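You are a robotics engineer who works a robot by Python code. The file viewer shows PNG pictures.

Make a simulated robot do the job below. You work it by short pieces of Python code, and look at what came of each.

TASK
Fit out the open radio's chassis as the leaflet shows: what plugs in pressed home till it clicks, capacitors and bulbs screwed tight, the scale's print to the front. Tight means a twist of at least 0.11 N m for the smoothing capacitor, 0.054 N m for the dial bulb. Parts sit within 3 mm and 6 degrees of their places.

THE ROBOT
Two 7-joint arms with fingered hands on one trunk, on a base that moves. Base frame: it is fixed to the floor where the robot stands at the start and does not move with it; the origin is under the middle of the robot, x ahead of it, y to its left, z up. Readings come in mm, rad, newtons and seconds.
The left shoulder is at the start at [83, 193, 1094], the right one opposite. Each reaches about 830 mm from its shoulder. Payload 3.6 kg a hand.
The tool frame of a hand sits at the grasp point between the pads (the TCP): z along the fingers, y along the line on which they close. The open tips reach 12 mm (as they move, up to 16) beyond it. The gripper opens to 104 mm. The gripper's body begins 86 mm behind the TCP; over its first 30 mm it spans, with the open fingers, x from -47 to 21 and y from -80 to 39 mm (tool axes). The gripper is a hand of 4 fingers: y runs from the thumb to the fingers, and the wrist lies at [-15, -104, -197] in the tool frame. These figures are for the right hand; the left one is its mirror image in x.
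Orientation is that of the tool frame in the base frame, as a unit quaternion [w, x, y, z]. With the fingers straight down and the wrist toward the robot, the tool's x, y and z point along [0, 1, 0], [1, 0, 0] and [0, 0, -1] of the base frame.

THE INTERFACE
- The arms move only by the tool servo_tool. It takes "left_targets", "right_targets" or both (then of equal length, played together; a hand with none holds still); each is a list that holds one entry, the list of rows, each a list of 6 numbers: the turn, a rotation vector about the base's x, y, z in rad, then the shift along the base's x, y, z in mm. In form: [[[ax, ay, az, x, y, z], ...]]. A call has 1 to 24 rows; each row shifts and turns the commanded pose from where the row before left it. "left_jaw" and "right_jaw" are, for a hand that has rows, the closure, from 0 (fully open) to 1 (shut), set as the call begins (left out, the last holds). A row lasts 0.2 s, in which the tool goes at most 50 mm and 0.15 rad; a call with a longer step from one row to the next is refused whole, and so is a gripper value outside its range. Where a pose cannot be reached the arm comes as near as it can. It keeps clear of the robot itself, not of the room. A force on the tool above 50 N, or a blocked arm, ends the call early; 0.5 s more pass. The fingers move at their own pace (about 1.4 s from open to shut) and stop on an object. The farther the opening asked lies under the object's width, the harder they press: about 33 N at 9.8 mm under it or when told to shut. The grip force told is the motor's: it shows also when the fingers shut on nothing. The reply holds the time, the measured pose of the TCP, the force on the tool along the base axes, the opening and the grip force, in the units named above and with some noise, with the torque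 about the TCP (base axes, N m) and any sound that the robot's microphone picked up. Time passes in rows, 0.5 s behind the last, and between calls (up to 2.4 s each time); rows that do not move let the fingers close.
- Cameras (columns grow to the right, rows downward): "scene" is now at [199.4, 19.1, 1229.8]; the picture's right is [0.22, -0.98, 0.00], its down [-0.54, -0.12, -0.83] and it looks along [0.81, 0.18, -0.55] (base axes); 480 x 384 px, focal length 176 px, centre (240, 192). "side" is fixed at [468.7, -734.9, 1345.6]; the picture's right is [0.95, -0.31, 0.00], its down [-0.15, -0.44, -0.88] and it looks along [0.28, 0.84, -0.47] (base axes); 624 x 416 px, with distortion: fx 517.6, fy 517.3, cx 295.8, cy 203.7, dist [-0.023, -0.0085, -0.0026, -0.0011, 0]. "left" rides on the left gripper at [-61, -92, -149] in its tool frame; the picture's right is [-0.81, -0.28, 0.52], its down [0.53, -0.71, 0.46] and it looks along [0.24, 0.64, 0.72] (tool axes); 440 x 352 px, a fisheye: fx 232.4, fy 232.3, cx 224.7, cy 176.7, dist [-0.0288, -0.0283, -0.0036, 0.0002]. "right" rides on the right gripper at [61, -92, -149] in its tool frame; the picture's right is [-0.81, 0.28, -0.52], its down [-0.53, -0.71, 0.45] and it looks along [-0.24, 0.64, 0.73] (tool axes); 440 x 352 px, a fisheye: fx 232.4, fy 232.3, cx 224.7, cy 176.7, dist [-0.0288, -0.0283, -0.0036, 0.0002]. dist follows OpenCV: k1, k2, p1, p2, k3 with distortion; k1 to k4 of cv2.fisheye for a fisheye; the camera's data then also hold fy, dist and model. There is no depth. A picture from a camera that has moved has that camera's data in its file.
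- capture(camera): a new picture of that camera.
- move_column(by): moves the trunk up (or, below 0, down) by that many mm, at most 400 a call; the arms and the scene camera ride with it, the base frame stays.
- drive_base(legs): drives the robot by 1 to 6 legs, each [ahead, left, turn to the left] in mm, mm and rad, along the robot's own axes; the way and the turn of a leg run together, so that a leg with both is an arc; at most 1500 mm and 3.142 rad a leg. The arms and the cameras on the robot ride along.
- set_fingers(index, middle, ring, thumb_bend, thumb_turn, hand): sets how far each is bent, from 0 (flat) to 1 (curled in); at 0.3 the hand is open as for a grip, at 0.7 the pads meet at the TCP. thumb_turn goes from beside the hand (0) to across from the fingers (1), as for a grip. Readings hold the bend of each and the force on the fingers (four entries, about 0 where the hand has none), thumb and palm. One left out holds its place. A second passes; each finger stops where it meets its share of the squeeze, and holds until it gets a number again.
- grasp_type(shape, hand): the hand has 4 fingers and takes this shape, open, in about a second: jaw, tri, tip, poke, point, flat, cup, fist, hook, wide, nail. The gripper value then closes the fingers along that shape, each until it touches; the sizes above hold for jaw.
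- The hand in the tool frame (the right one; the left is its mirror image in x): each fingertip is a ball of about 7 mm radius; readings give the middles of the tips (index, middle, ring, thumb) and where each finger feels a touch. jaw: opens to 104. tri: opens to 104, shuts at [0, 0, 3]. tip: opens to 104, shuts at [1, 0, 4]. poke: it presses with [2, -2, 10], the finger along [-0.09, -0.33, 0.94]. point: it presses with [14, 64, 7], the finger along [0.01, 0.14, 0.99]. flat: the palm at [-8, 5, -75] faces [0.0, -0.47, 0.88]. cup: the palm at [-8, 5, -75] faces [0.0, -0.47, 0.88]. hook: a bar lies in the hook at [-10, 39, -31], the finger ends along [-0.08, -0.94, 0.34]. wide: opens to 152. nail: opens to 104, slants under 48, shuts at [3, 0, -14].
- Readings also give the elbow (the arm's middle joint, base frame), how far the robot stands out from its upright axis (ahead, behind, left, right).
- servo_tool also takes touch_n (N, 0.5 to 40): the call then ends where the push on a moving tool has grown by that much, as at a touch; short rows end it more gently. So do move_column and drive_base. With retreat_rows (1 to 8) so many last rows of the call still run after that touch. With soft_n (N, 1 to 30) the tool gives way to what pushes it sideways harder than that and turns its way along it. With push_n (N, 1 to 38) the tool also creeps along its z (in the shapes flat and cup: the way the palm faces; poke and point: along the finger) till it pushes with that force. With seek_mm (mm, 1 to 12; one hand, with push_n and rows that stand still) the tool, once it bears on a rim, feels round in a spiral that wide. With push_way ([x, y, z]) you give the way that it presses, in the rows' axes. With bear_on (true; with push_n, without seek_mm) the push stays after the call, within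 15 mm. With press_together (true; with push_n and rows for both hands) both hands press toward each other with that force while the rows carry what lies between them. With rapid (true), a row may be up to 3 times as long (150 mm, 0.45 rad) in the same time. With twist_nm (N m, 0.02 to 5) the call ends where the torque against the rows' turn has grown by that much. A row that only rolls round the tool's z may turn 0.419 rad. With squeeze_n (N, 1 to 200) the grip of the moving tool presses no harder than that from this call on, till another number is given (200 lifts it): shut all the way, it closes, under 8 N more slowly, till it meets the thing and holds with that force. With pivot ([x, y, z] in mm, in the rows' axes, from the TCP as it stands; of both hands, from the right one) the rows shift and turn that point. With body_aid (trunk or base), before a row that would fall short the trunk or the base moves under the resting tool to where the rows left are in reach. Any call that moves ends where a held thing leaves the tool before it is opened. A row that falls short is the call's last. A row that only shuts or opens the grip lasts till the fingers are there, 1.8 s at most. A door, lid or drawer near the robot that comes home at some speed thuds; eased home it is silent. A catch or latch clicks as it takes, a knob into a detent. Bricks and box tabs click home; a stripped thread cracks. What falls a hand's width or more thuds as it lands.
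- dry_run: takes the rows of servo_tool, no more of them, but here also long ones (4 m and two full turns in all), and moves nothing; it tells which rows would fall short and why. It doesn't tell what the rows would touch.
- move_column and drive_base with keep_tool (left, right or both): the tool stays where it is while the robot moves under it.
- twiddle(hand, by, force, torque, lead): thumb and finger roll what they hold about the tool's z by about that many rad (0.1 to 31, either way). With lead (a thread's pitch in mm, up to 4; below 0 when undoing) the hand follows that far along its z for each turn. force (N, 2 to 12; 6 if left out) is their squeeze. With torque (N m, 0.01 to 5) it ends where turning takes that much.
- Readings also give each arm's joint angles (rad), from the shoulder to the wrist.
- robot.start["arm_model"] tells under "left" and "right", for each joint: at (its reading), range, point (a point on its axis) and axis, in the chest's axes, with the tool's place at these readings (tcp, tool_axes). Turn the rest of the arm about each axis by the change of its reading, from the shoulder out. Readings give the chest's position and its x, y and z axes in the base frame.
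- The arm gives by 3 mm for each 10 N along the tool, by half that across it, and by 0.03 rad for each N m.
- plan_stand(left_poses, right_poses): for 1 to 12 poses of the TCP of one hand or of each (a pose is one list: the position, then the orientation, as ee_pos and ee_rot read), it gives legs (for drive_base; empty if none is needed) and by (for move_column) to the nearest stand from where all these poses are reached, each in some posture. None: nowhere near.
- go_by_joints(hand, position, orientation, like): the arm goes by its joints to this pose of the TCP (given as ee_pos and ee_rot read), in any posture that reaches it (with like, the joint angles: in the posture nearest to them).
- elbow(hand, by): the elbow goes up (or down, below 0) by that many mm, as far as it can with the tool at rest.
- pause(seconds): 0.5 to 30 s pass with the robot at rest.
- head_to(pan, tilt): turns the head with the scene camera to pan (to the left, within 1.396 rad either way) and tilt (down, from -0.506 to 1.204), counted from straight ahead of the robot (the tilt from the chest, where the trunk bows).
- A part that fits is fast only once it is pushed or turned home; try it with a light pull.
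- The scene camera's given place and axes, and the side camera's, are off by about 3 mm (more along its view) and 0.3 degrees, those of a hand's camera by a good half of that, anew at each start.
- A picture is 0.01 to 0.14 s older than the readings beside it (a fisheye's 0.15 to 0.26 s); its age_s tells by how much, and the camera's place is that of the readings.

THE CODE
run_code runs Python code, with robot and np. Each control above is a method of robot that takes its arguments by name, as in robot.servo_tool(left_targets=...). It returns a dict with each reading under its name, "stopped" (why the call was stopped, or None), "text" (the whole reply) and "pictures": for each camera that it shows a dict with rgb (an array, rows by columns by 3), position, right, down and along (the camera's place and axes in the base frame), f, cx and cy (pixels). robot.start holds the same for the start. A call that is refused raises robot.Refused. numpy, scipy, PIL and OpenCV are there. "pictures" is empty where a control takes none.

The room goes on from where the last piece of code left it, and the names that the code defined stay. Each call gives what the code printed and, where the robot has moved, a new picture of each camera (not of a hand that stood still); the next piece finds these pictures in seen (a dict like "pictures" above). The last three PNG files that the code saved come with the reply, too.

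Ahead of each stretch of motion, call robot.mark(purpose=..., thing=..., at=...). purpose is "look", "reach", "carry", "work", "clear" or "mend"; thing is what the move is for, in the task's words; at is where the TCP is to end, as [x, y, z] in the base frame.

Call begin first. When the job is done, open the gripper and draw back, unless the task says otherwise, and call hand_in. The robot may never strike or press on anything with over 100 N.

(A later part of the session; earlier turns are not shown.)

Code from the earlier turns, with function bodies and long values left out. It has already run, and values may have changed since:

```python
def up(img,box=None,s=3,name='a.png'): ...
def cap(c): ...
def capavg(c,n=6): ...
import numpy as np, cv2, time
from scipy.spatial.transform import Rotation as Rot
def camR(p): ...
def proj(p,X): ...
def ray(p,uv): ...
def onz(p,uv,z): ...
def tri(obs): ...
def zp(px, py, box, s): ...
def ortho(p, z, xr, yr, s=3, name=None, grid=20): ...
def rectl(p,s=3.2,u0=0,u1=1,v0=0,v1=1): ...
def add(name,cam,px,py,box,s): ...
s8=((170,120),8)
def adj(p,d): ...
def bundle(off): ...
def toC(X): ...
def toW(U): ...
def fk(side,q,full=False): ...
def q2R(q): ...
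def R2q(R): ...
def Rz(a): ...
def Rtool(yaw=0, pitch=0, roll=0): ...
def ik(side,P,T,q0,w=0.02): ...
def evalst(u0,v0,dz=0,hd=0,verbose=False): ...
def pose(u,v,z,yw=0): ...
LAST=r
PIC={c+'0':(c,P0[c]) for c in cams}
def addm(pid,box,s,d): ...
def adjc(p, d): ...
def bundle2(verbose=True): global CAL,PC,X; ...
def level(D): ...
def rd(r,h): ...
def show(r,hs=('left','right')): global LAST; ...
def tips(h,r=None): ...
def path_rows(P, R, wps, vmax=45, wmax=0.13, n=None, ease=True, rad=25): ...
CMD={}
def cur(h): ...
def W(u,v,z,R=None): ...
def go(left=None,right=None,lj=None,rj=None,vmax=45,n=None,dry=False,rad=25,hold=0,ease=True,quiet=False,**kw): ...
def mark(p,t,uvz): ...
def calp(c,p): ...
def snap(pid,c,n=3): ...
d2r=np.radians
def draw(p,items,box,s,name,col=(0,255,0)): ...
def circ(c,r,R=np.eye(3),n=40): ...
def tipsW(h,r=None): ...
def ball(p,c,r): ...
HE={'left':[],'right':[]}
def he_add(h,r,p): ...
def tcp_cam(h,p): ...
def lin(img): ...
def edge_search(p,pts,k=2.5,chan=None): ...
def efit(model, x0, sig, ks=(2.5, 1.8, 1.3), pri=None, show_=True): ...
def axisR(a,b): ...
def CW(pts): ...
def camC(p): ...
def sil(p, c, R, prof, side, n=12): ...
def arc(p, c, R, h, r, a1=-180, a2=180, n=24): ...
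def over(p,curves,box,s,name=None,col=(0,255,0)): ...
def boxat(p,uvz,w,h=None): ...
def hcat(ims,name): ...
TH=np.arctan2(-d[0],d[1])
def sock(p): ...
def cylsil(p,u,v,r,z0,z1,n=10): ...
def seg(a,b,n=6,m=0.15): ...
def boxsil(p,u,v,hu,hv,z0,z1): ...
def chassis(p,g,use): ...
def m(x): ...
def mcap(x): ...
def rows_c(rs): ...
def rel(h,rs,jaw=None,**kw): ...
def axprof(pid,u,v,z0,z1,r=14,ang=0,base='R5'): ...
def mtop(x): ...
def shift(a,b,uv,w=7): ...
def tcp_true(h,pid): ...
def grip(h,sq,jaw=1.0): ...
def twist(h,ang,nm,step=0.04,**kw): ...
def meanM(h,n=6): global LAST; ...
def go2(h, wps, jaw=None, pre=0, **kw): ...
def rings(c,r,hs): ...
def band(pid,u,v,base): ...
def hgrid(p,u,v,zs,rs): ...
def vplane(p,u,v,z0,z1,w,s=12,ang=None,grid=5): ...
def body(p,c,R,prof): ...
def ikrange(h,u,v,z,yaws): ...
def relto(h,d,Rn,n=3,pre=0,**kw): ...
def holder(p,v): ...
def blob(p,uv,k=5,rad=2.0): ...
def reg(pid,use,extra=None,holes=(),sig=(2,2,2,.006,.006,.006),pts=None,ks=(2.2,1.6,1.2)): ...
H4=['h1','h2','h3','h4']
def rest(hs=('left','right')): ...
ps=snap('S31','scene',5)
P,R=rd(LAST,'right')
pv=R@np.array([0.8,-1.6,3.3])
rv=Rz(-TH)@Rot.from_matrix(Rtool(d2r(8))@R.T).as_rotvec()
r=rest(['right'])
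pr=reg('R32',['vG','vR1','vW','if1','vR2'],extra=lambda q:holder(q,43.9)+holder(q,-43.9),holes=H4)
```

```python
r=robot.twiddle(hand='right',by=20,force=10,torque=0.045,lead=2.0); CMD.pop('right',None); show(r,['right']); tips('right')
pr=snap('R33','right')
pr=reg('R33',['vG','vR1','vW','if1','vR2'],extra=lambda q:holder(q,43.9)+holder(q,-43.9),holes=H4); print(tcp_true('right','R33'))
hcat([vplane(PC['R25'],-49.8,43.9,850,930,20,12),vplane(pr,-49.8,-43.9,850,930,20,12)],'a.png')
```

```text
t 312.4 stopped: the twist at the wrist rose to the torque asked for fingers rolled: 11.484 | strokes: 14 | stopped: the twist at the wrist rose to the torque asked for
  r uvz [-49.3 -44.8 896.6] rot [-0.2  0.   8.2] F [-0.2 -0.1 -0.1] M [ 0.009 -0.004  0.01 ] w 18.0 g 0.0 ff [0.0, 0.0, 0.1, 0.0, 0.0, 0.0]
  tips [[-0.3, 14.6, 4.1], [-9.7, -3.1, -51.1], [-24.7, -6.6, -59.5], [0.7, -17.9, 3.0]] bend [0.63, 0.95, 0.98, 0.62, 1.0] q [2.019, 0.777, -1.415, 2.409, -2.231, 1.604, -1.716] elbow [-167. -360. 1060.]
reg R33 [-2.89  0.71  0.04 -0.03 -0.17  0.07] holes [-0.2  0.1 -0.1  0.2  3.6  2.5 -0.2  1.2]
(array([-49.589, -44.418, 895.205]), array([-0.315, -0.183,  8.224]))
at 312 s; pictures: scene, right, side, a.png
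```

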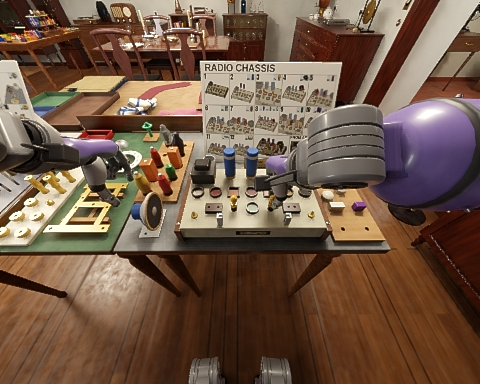

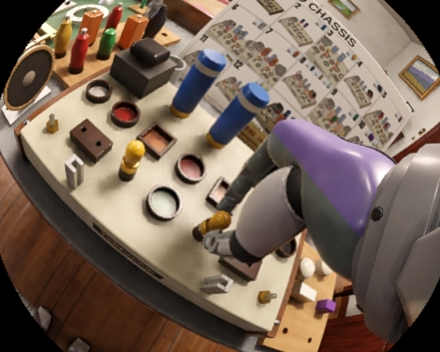

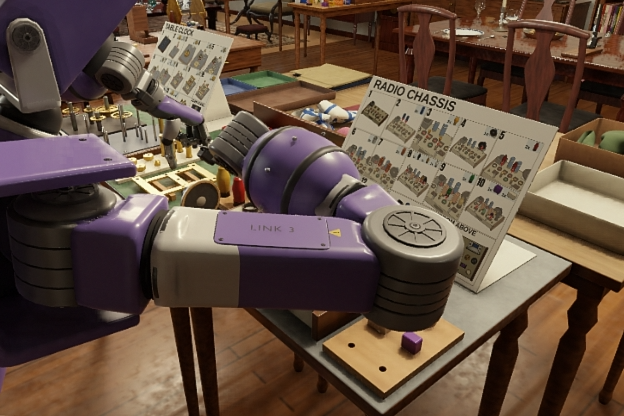

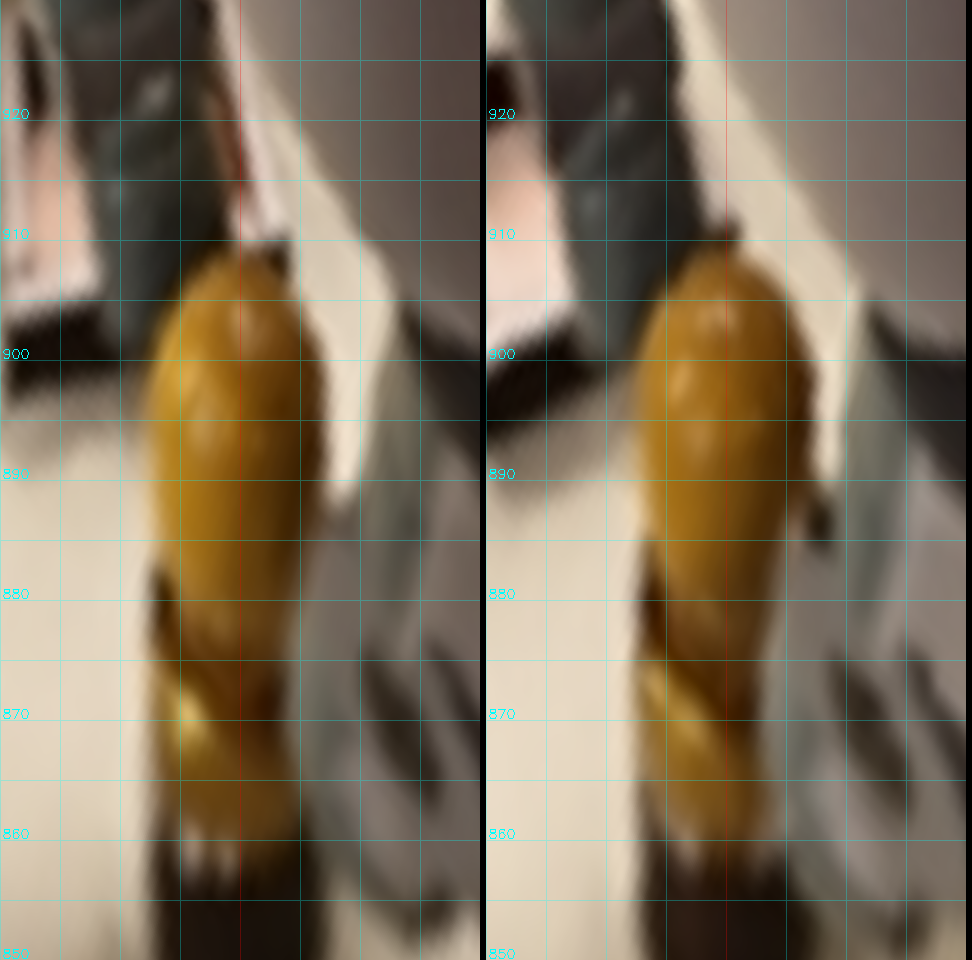

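```python
r=rel('right',[(.3,.5,0),(0,0,0),(0,0,0),(0,0,0)],jaw=1.0,squeeze_n=12); tips('right'); print(r['right_touch'])
P,R=rd(LAST,'right'); pv=R@np.array([0.4,-1.2,3.3])
r=twist('right',0.6,0.07,step=0.03,pivot=[float(a) for a in pv])
meanM('right',7); print(LAST['right_touch'])
```

```text
t 313.9 stopped: None right joints allow a turn about the tool's z of: [5.236, -0.873]
  r uvz [-47.6 -45.1 896.5] rot [-0.2  0.   8.1] F [-1.8 -2.5 -0.5] M [-0.03  -0.021 -0.03 ] w 8.6 g 12.3 ff [9.8, 0.0, 0.0, 0.0, 11.7, 0.1]
   meanF [-1.22 -1.91 -0.05]
  tips [[3.4, 9.9, 3.5], [-8.1, -4.3, -54.4], [-24.9, -6.9, -62.2], [0.1, -14.7, 3.5]] bend [0.67, 0.97, 1.0, 0.65, 1.0] q [2.019, 0.775, -1.417, 2.405, -2.231, 1.606, -1.716] elbow [-164. -362. 1062.]
[[2.2, 5.8, 4.2], None, None, [0.0, -8.6, 2.6]]
t 317.7 stopped: stopped in row 12 (right hand): the torque grew by the amount asked; the commanded pose is now the measured one right joints allow a turn about the tool's z of: [4.887, -1.222] | stopped in row 12 (right hand): the torque grew by the amount asked; the commanded pose is now the measured one
  r uvz [-47.8 -44.8 896.2] rot [ -0.2  -0.1 -10.3] F [-0.6  0.7 -0.4] M [ 0.019 -0.007  0.1  ] w 9.5 g 12.0 ff [12.3, 0.0, 0.1, 0.1, 12.4, 0.0]
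  tips [[1.2, 9.0, 4.3], [-8.5, -3.1, -58.6], [-25.3, -4.3, -66.1], [-2.6, -13.9, 3.6]] bend [0.68, 1.0, 1.0, 0.65, 1.0] q [2.101, 0.649, -1.506, 2.374, -2.201, 1.812, -1.339] elbow [-141. -327. 1076.]
  touch [[0.3, 4.5, 4.2], None, None, [-0.9, -9.0, 3.3]]
Mz [0.1  0.05 0.12 0.08 0.1  0.11 0.1 ] mean [ 0.022 -0.003  0.094] F [-0.95 -0.52  0.16] P [-47.61 -44.02 894.93] [0.01 0.09 0.05]
[[-0.5, 6.2, 4.3], None, None, [0.1, -8.5, 3.4]]
at 321 s; pictures: scene, right, side
```

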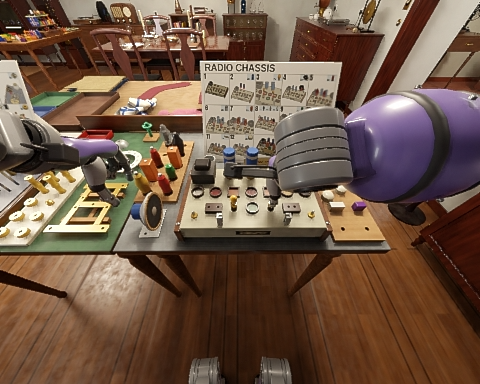

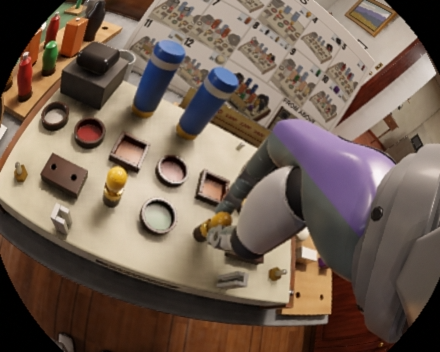

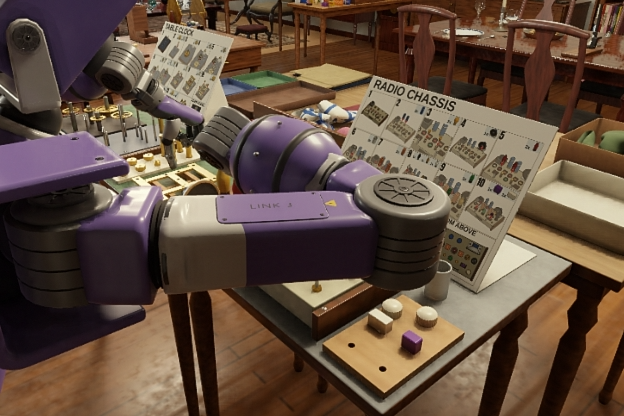

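```python
def camfor(h,u,v,z,R):
    t=np.mean([a for a,b in HE[h]],0); Rr=Rot.concatenate([b for a,b in HE[h]]).mean().as_matrix()
    Rc=Rr@R.T; p={k:PIC[h+'0'][1][k] for k in('f','fy','cx','cy','dist','model')}
    p['right'],p['down'],p['along']=Rc; p['position']=toW([u,v,z])-Rc.T@t; return p
cp=np.array(LAST['chest position']); cR=np.array(LAST['chest axes']).T
for c in [(-84,-226,950,33),(-40,-240,950,33),(-40,-240,960,42),(0,-250,950,45),(0,-270,930,45),(30,-270,940,50)]:
    p=camfor('right',*c[:3],Rtool(d2r(c[3]))); q,e,m=ik('right',cR.T@(toW(c[:3])-cp),cR.T@Rtool(d2r(c[3])),np.array([1.7,1.4,-1,2.3,-1.7,1.1,-2.8]))
    print(c,q.round(2),e.round(1),[(k,proj(p,toW(t))[0].round().astype(int).tolist()) for k,t in dict(pin1=(77,-72,865),pin2=(77,-136,865),vR1=(0,92,865),vR1t=(0,92,940),vR2=(0,0,865),vB=(0,-138,865)).items()])
hcat([over(PC['R19'],[],(50,55,150,150),8)],'a.png')
```

```text
(-84, -226, 950, 33) [ 1.71  1.6  -0.91  2.36 -1.54  1.09 -2.92] 0.0 [('pin1', [213, 114]), ('pin2', [234, 145]), ('vR1', [136, 55]), ('vR1t', [151, 21]), ('vR2', [155, 88]), ('vB', [198, 158])]
(-40, -240, 950, 33) [ 1.66  1.47 -0.84  2.19 -1.56  1.15 -3.  ] 0.0 [('pin1', [188, 111]), ('pin2', [209, 144]), ('vR1', [112, 53]), ('vR1t', [125, 18]), ('vR2', [128, 85]), ('vB', [166, 158])]
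(-40, -240, 960, 42) [ 1.61  1.4  -0.72  2.2  -1.57  1.27 -3.  ] 25.2 [('pin1', [204, 122]), ('pin2', [220, 156]), ('vR1', [137, 58]), ('vR1t', [152, 25]), ('vR2', [148, 91]), ('vB', [176, 164])]
(0, -250, 950, 45) [ 2.68  1.36 -1.96  2.11 -1.57  1.01 -3.  ] 42.8 [('pin1', [189, 116]), ('pin2', [203, 151]), ('vR1', [127, 51]), ('vR1t', [141, 17]), ('vR2', [133, 82]), ('vB', [153, 157])]
(0, -270, 930, 45) [ 2.97  1.35 -2.35  2.12 -1.61  0.89 -3.  ] 49.7 [('pin1', [190, 98]), ('pin2', [205, 131]), ('vR1', [129, 37]), ('vR1t', [144, 4]), ('vR2', [135, 65]), ('vB', [153, 134])]
(30, -270, 940, 50) [ 2.97  1.25 -2.38  2.06 -1.61  0.82 -3.  ] 67.4 [('pin1', [181, 104]), ('pin2', [191, 139]), ('vR1', [129, 41]), ('vR1t', [143, 8]), ('vR2', [130, 69]), ('vB', [137, 139])]
at 321 s; pictures: a.png
```

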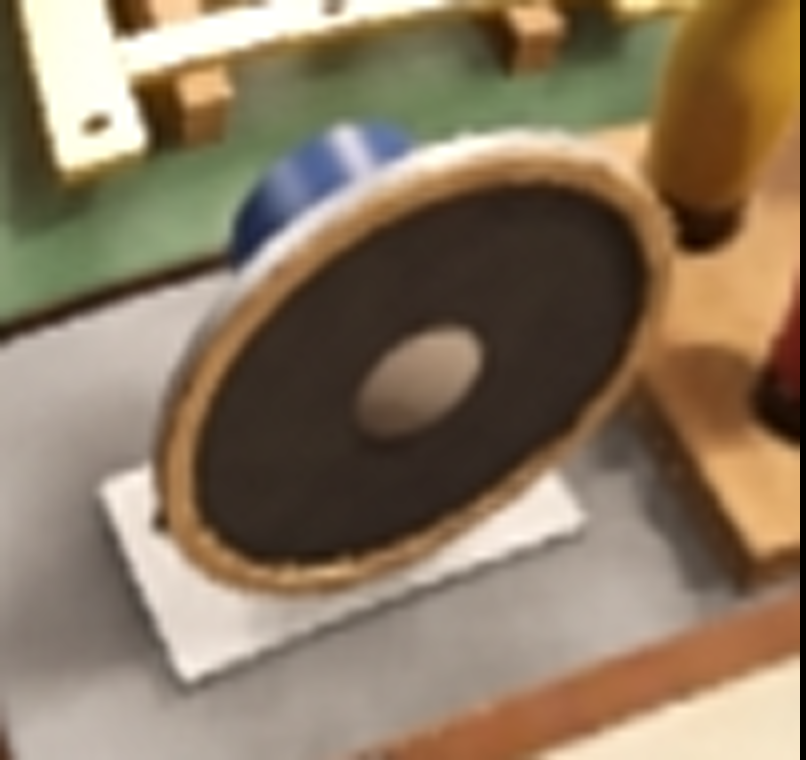

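```python
wp=[W(-47.6,-44.5,945),W(-30,-245,955,Rtool(d2r(28)))]
go2('right',wp,dry=True)
mark('clear','dial bulb',(-30,-245,955))
r=go2('right',wp,jaw=0.55,pre=2,vmax=40,rad=20); tips('right')
r=rest(); pr=snap('R34','right'); he_add('right',r,PIC['R34'][1]); pl=snap('L34','left',5); he_add('left',r,PIC['L34'][1])
pr=reg('R34',['vG','vR1','vW','vR2','if2','vY','vB'],holes=H4); pl=reg('L34',['vW','vR1','if1','vR2'],holes=['h1','h2'])
print(tcp_true('right','R34'),tcp_true('left','L34'))
up(pl['rgb'],(240,185,340,295),12,'a.png'); up(pr['rgb'],(120,40,270,200),8,'b.png')
```

```text
8 rows; ['every row is in reach', 'right fingertips at the last pose, as now bent (base frame): [[783.0, -215.0, 952.0], [781.0, -230.0, 1015.0], [793.0, -242.0, 1022.0], [769.0, -234.0, 953.0]]']
t 324.9 stopped: None right joints allow a turn about the tool's z of: [5.934, 0.0]
  r uvz [ -30.  -246.2  956.5] rot [ 0.2 -0.  28. ] F [ 0.8 -0.2 -0.4] M [-0.032  0.002  0.01 ] w 47.0 g 0.1 ff [0.0, 0.0, 0.0, 0.0, 0.1, 0.1]
  tips [[0.1, 31.4, 4.1], [-9.2, -4.6, -48.0], [-24.5, -7.4, -55.8], [-0.3, -31.5, 1.9]] bend [0.51, 0.93, 0.95, 0.51, 1.0] q [2.128, 1.478, -1.326, 2.176, -1.588, 1.122, -2.902] elbow [-349. -469. 1101.]
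t 325.4 stopped: None 
  l uvz [-53.3 271.5 934.9] rot [ 0.1 -0.2 -0.3] F [-0.5 -0.1 -0.1] M [0.004 0.009 0.01 ] w 52.0 g 0.0 ff [0.0, 0.0, 0.0, 0.0, 0.1, 0.0]
  r uvz [ -30.  -245.8  956.3] rot [ 0.1 -0.1 27.9] F [-0.   0.2  0. ] M [-0.018 -0.046  0.01 ] w 47.0 g 0.0 ff [0.0, 0.0, 0.1, 0.1, 0.0, 0.0]
   meanF [-0.09 -0.5  -0.17]
   meanF [ 0.06 -0.14 -0.2 ]
reg R34 [ 0.93  2.86  1.94 -0.3   0.19 -0.22] holes [ 0.1  0.4  0.1  0.2  0.  -0.1  0.1  0.1]
reg L34 [ 1.62 -1.02 -0.61 -0.1   0.13 -0.11] holes [0.3 0.  0.1 0.1]
(array([ -30.978, -246.322,  953.408]), array([ 0.496, -0.235, 28.02 ])) (array([-51.886, 271.984, 935.746]), array([ 0.355, -0.351, -0.411]))
at 325 s; pictures: scene, right, side, a.png, b.png
```

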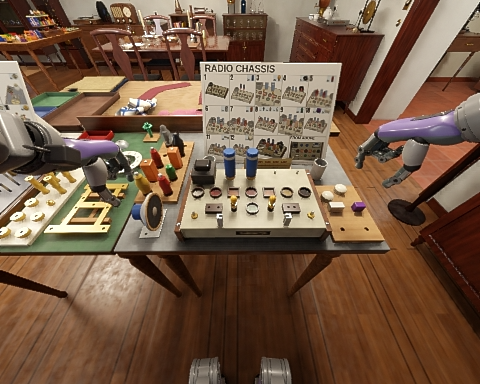

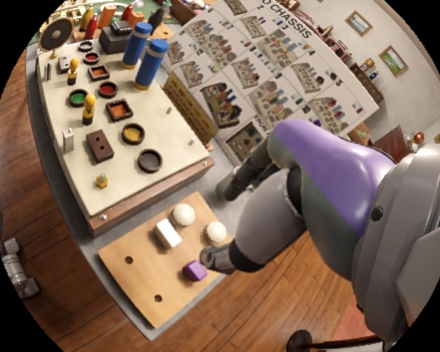

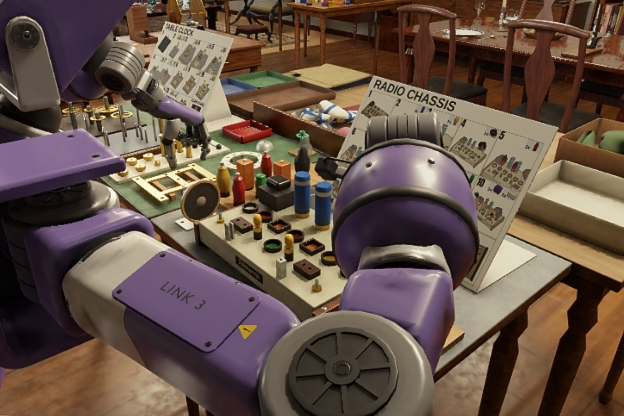

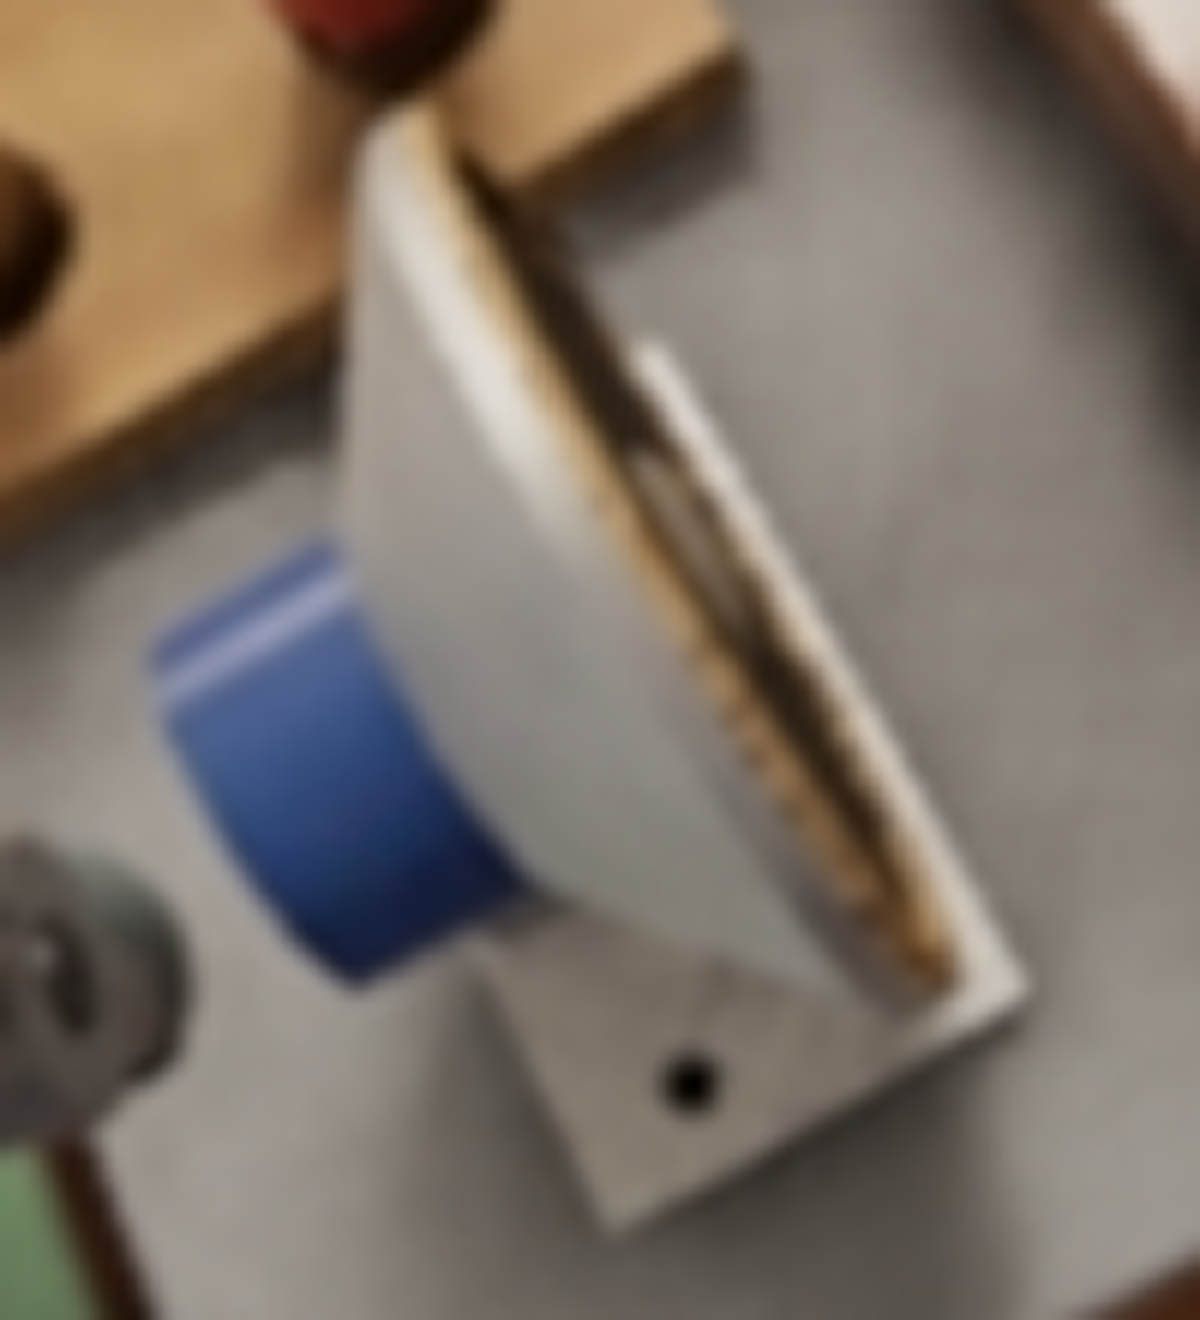

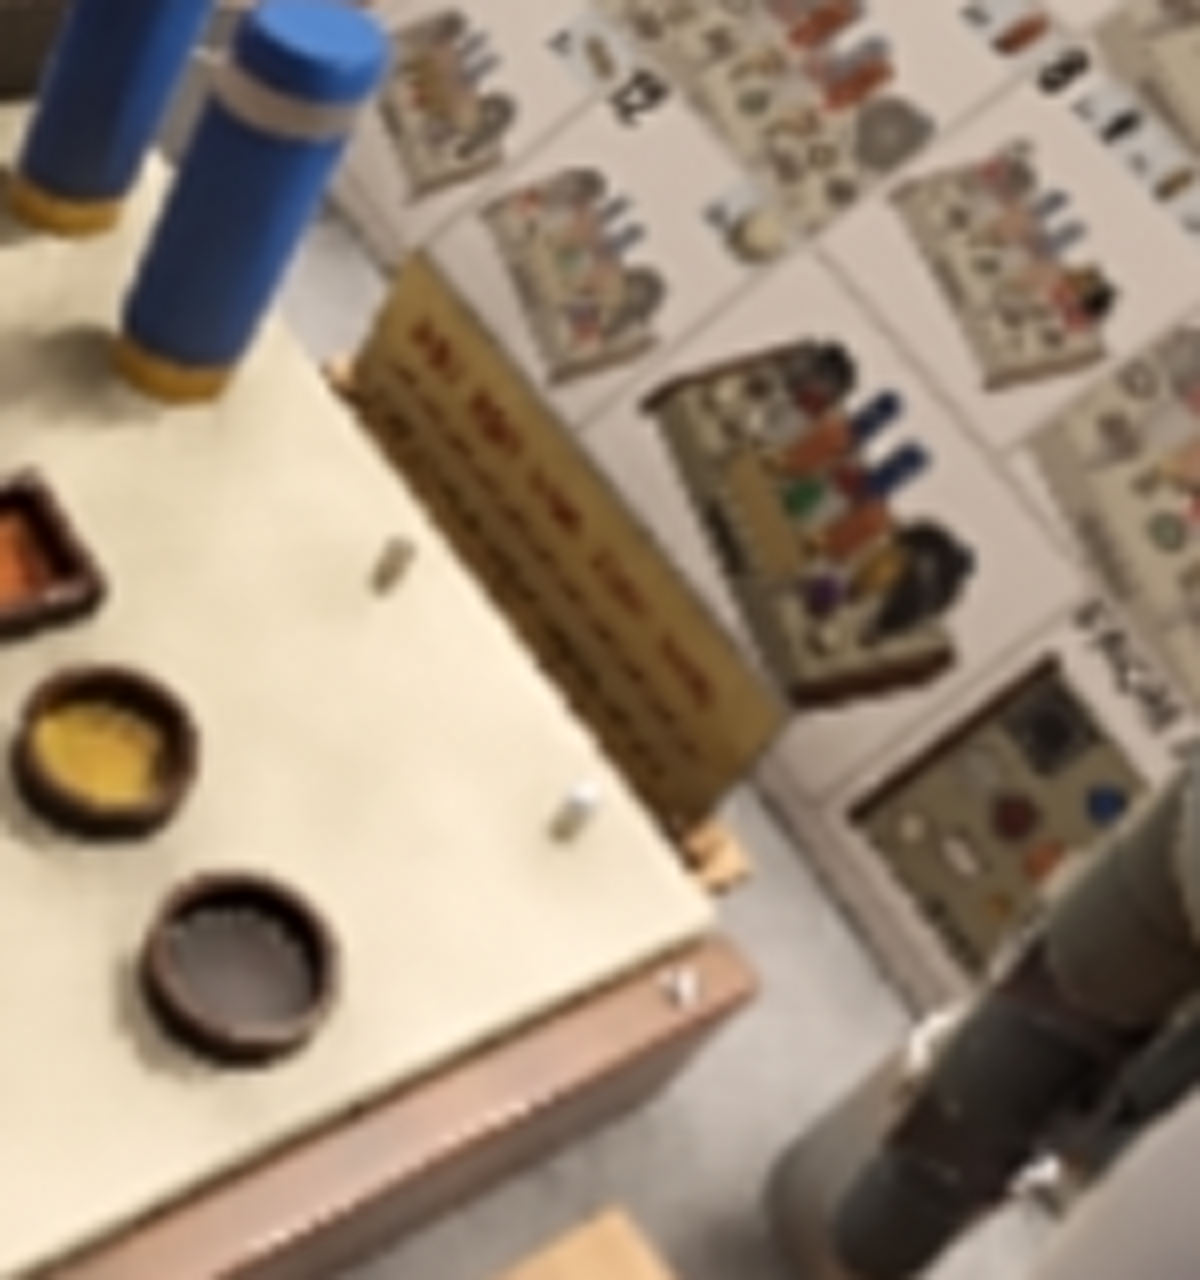

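```python
PC['R19']=reg('R19',['vW','vR1','vG','if2','vY','vB'],holes=H4)
def T(*obs):
    o=[(PC[p],zp(px,py,b,s)) for p,px,py,b,s in obs]; Xx,r=tri(o); print(toC(Xx).round(1),r.round(1)); return toC(Xx)
a=((240,185),12); b=((50,55),8); c=((210,100),6); d=((130,115),5.5)
nb=T(('L34',617,1232,*a),('R19',98,490,*b),('left1',662,1236,*c),('scene1',55,675,*d))
nf=T(('L34',1027,988,*a),('R19',187,683,*b),('left1',797,1160,*c),('scene1',162,673,*d))
ff=T(('L34',650,340,*a),('R19',586,522,*b),('left1',678,930,*c),('scene1',203,521,*d))
hn=T(('L34',690,1083,*a),('left1',686,1188,*c),('scene1',92,654,*d),('side0',97,817,*s8))
for nm,(px,py) in dict(hn=(686,1188),hf=(598,1015),fb=(549,1015),nb=(662,1236)).items(): print(nm,toC(onz(PC['left1'],zp(px,py,*c),hn[2])).round(1))
for nm,(px,py) in dict(hn=(690,1083),nb=(617,1232),nf=(1027,988),ff=(650,340)).items(): print('L34',nm,toC(onz(PC['L34'],zp(px,py,*a),hn[2])).round(1))
def cring(c,r,ax):
    a=np.linspace(0,2*np.pi,41); ax=np.array(ax,float); e1=np.cross([0,0,1.],ax); e1/=np.linalg.norm(e1); e2=np.cross(ax,e1)
    return CW(np.array(c)+r*np.outer(np.cos(a),e1)+r*np.outer(np.sin(a),e2))
it=[cring((-54.5,v,852.5),r,(0,1,0)) for v,r in ((235,44),(240,44),(260,19),(278,19))]
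hcat([draw(PC[k],it,boxat(PC[k],(-54,255,850),w),s,None) for k,w,s in (('L34',110,6),('scene1',55,12))],'a.png')
hcat([draw(PC[k],it,boxat(PC[k],(-54,255,850),w),s,None) for k,w,s in (('R19',90,7),('left0',70,9))],'b.png')
```

```text
reg R19 [-0.62  0.49  0.38  0.1   0.13 -0.1 ] holes [-0.3  0.2 -0.3  0.1  0.2  0.3  0.2  0.2]
[-97.  278.1 803. ] [ 0.6 -0.1 -0.  -0.1 -0.7  0.1 -0.  -0.1]
[-94.6 231.2 801.7] [ 0.   0.3 -0.5  0.2 -0.2 -0.9 -0.1 -0.4]
[-10.3 234.4 802.6] [ 0.6  0.5  0.1 -0.1 -0.5 -0.2  0.1 -0.5]
[-86.2 265.5 802.3] [ 0.4  0.2 -0.5 -0.  -0.1 -0.1  0.3 -0.1]
hn [-86.7 264.7 802.3]
hf [-22.5 267.3 802.3]
fb [-14.7 281.1 802.3]
nb [-97.4 276.9 802.3]
L34 hn [-85.7 265.8 802.3]
L34 nb [-96.7 278.9 802.3]
L34 nf [-94.4 231.  802.3]
L34 ff [ -9.2 234.8 802.3]
at 325 s; pictures: a.png, b.png
```

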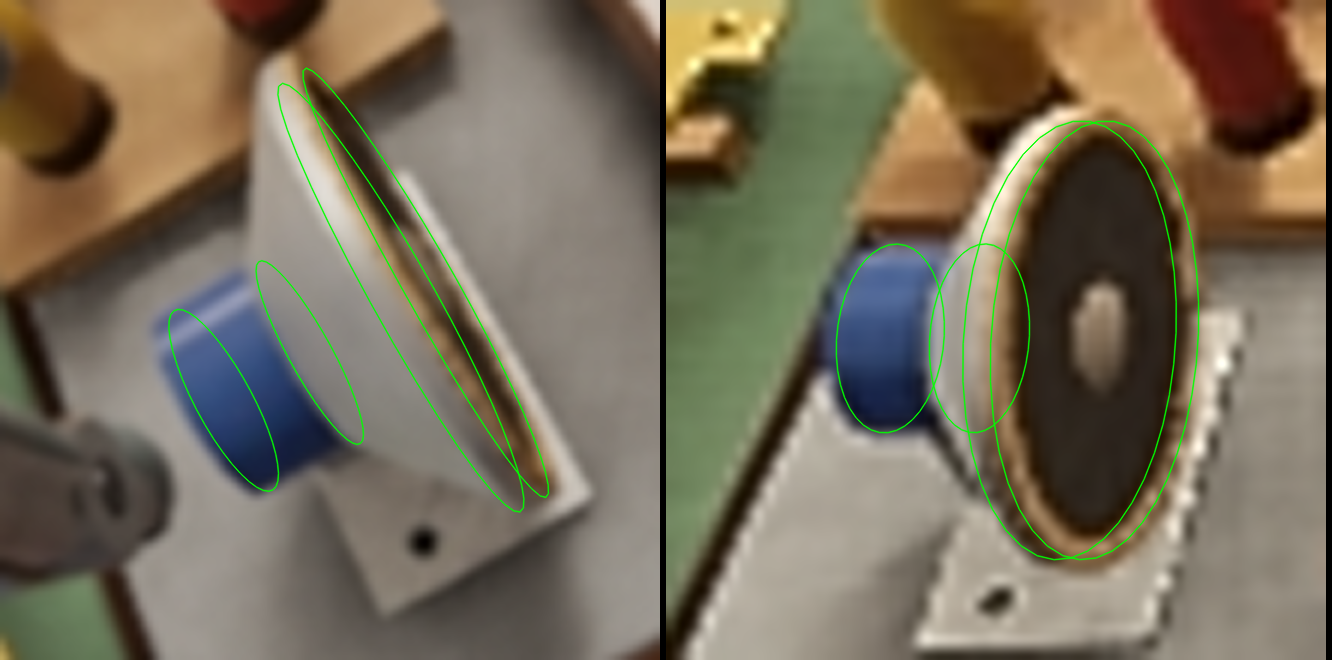

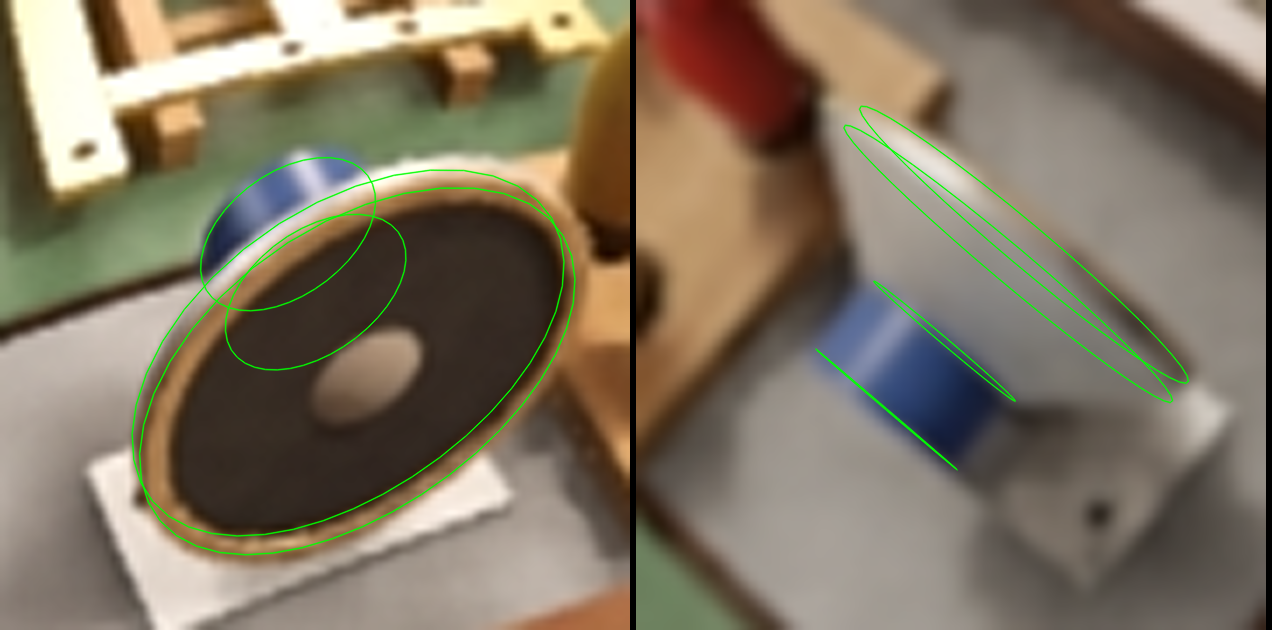

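```python
CMD['left']=(toW([-51.9,272,935.5]),Rtool(d2r(-0.3)))
wp=W(-53.4,271.5,856.5,Rtool(d2r(2.4)))
go2('left',wp,dry=True)
mark('reach','loudspeaker',(-53.4,271.5,856.5))
r=go2('left',wp,vmax=25)
r=grip('left',26)
r=rest(['left']); tips('left'); print(r['left_touch'])
pl=snap('L35','left',4)
up(pl['rgb'],(190,160,340,320),8,'a.png')
```

```text
4 rows; ['every row is in reach', 'left fingertips at the last pose, as now bent (base frame): [[595.0, 263.0, 852.0], [557.0, 256.0, 903.0], [548.0, 269.0, 912.0], [534.0, 236.0, 853.0]]']
t 326.9 stopped: None left joints allow a turn about the tool's z of: [4.189, -1.571]
  l uvz [-52.8 271.4 855.8] rot [0.3 0.  2.4] F [ 0.5 -0.5  0.6] M [0.013 0.006 0.   ] w 52.0 g 0.1 ff [0.0, 0.1, 0.1, 0.0, 0.0, 0.1]
t 328.4 stopped: None left joints allow a turn about the tool's z of: [4.189, -1.571]
  l uvz [-52.9 271.4 855.4] rot [ 0.2 -0.1  2.4] F [-0.9 -0.3  0.3] M [-0.028 -0.043 -0.04 ] w 27.9 g 25.7 ff [25.5, 0.0, 0.0, 0.1, 25.1, 0.0]
  tips [[-0.5, 20.7, 3.4], [8.7, -4.0, -52.1], [24.8, -6.4, -60.0], [-0.3, -24.4, 3.4]] bend [0.59, 0.96, 0.98, 0.57, 1.0] q [1.876, 1.381, -1.447, 2.468, 0.817, -1.274, 1.241] elbow [-316.  525. 1073.]
  touch [[-0.1, 17.6, 4.0], None, None, [-0.1, -19.1, 1.3]] meanF [ 0.2  -0.22  0.01]
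t 328.9 stopped: None 
  l uvz [-53.  271.4 855.4] rot [0.3 0.  2.4] F [-0.8 -1.4  0.2] M [ 0.024 -0.02   0.   ] w 27.0 g 26.1 ff [25.3, 0.0, 0.0, 0.1, 24.9, 0.0]
   meanF [-0.24 -0.06  0.28]
  tips [[-0.5, 20.7, 3.4], [8.6, -3.1, -55.3], [25.0, -6.0, -63.7], [-0.3, -24.4, 3.4]] bend [0.59, 0.99, 1.0, 0.57, 1.0] q [1.876, 1.381, -1.447, 2.468, 0.819, -1.274, 1.241] elbow [-316.  525. 1073.]
[[0.2, 17.8, 2.5], None, None, [0.3, -19.1, 2.0]]
at 329 s; pictures: scene, left, side, a.png
```

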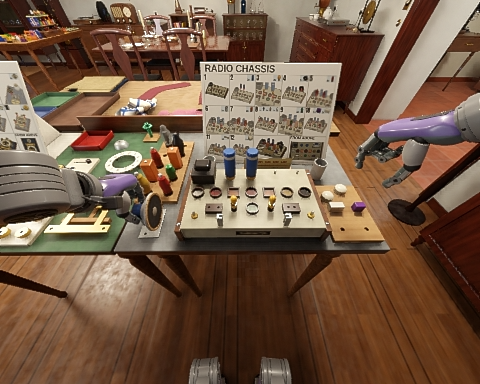

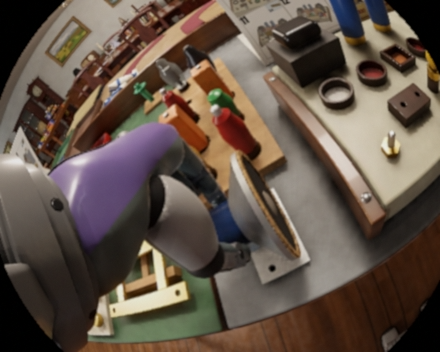

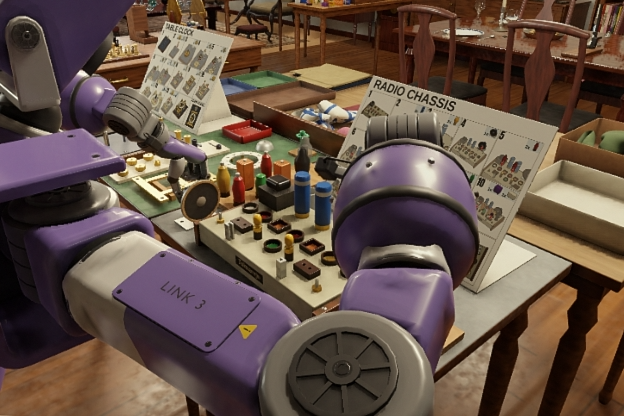

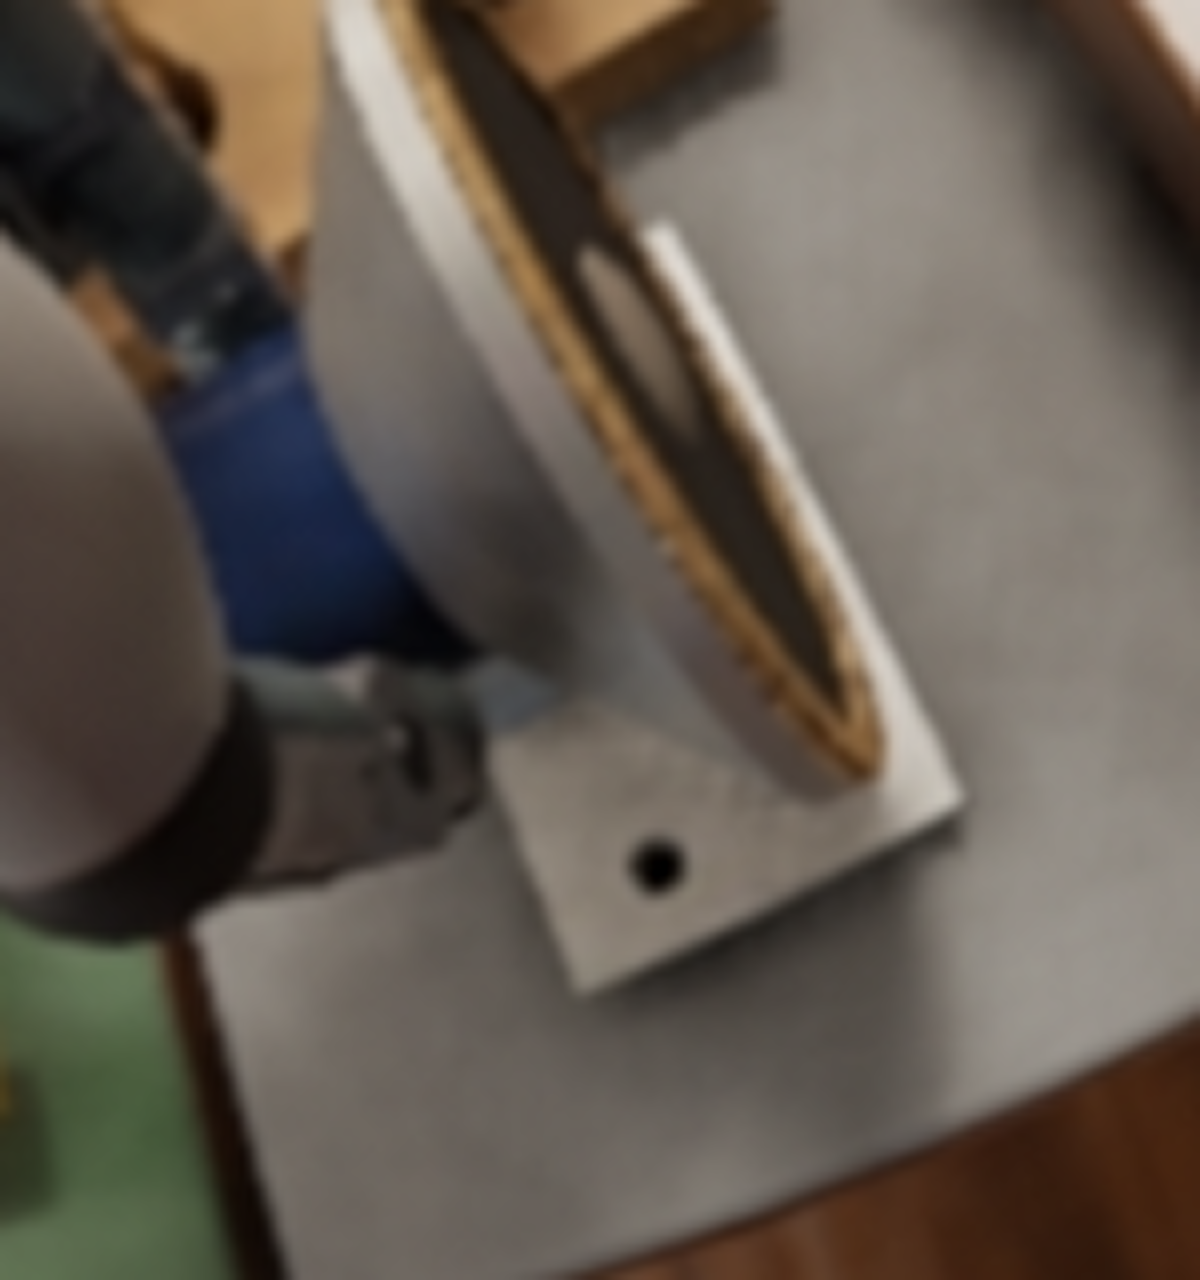

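```python
mark('carry','loudspeaker',(-53,271.4,886))
r=rel('left',[(0,0,4),(0,0,10),(0,0,11),(0,0,5)])
r=rest(['left']); tips('left'); print(r['left_touch'])
pl=snap('L36','left',4)
hcat([over(PC[k],[],(220,140,330,300),6) for k in('L35','L36')],'a.png')
for k in ('L35','L36'): print(blob(PC[k],(272,268),4,2.5))
```

```text
t 330.1 stopped: None left joints allow a turn about the tool's z of: [4.189, -1.745]
  l uvz [-53.3 271.  884.6] rot [0.3 0.1 2.4] F [-0.6 -0.2 -2.6] M [ 0.065 -0.026  0.01 ] w 26.8 g 26.0 ff [25.2, 0.1, 0.1, 0.1, 24.6, 0.0]
t 330.6 stopped: None 
  l uvz [-53.1 271.2 884.5] rot [0.3 0.1 2.4] F [ 0.3 -0.  -3. ] M [0.071 0.015 0.01 ] w 26.8 g 25.7 ff [25.2, 0.0, 0.0, 0.0, 24.6, 0.0]
   meanF [ 0.16 -0.27 -2.74]
  tips [[-0.5, 20.7, 3.4], [8.6, -2.1, -58.3], [25.3, -4.7, -65.5], [-0.3, -24.4, 3.4]] bend [0.59, 1.0, 1.0, 0.57, 1.0] q [1.937, 1.382, -1.379, 2.478, 0.935, -1.335, 1.203] elbow [-320.  525. 1076.]
[[0.2, 17.5, 3.4], None, None, [0.2, -20.1, 1.6]]
[271.82  267.929]
[266.059 270.648]
at 331 s; pictures: scene, left, side, a.png
```

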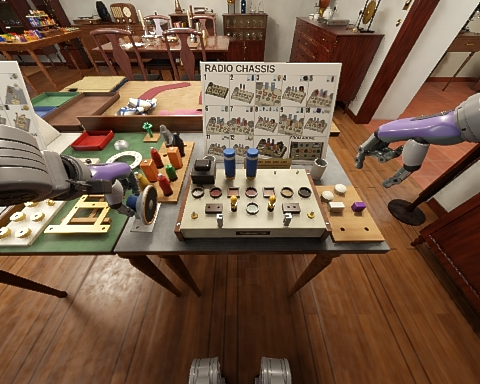

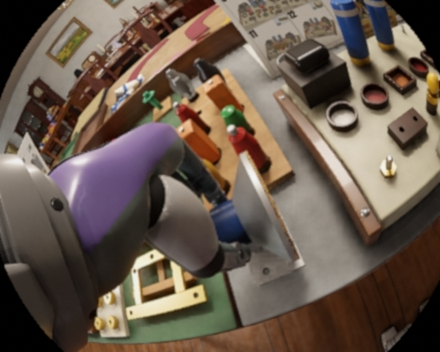

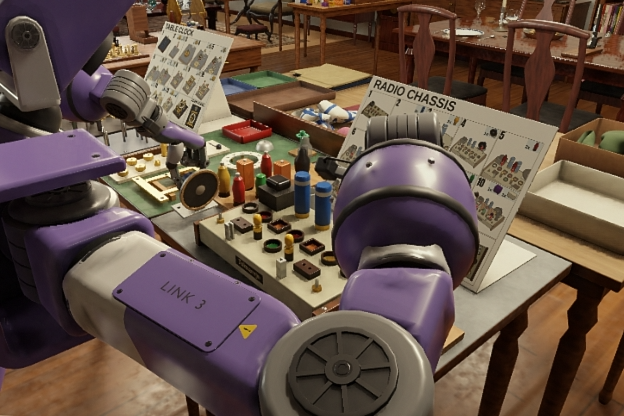

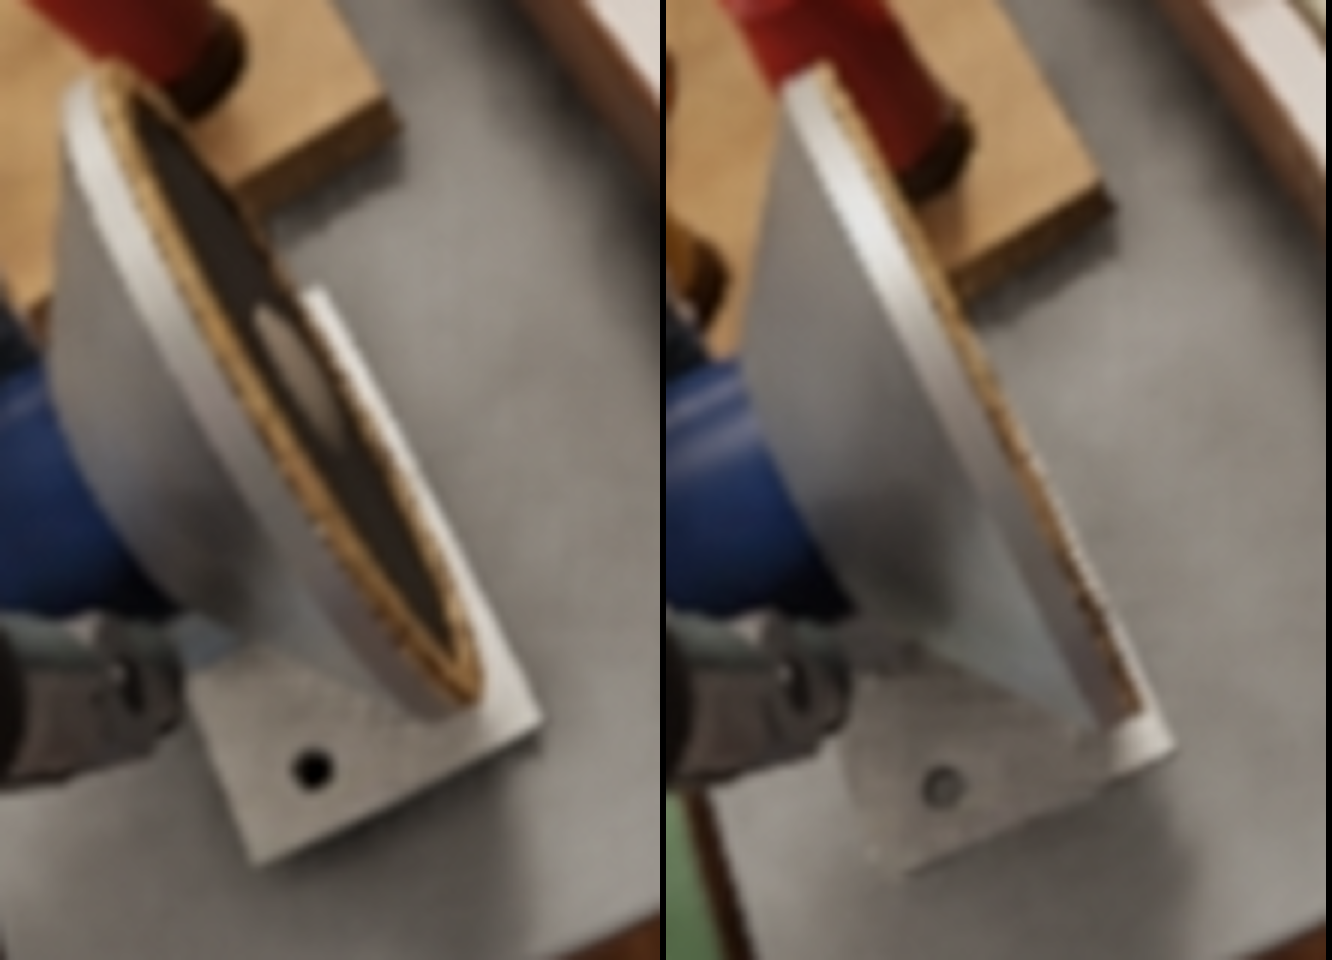

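```python
for i in range(2):
    r=rest(['left']); p=snap('L37','left',3); print(blob(p,(266,271),4,2.5), r['left_touch'])
hcat([over(PC[k],[],(220,140,330,300),6) for k in('L36','L37')],'a.png')
```

```text
t 331.1 stopped: None 
  l uvz [-53.2 271.2 884.5] rot [0.3 0.1 2.4] F [ 0.8 -0.1 -3.7] M [0.069 0.037 0.03 ] w 26.8 g 25.8 ff [25.2, 0.0, 0.0, 0.1, 24.6, 0.1]
   meanF [ 0.14 -0.32 -2.67]
[265.171 270.34 ] [[0.0, 17.9, 3.7], None, None, [-0.2, -19.0, 2.3]]
t 331.6 stopped: None 
  l uvz [-53.2 271.2 884.5] rot [0.3 0.1 2.4] F [ 0.5  0.5 -2.8] M [ 0.059 -0.013  0.   ] w 26.8 g 26.3 ff [25.1, 0.0, 0.0, 0.0, 24.6, 0.1]
   meanF [-0.05  0.14 -2.48]
[265.17  270.364] [[0.2, 17.8, 3.2], None, None, [0.0, -18.6, 2.4]]
at 332 s; pictures: scene, side, a.png
```

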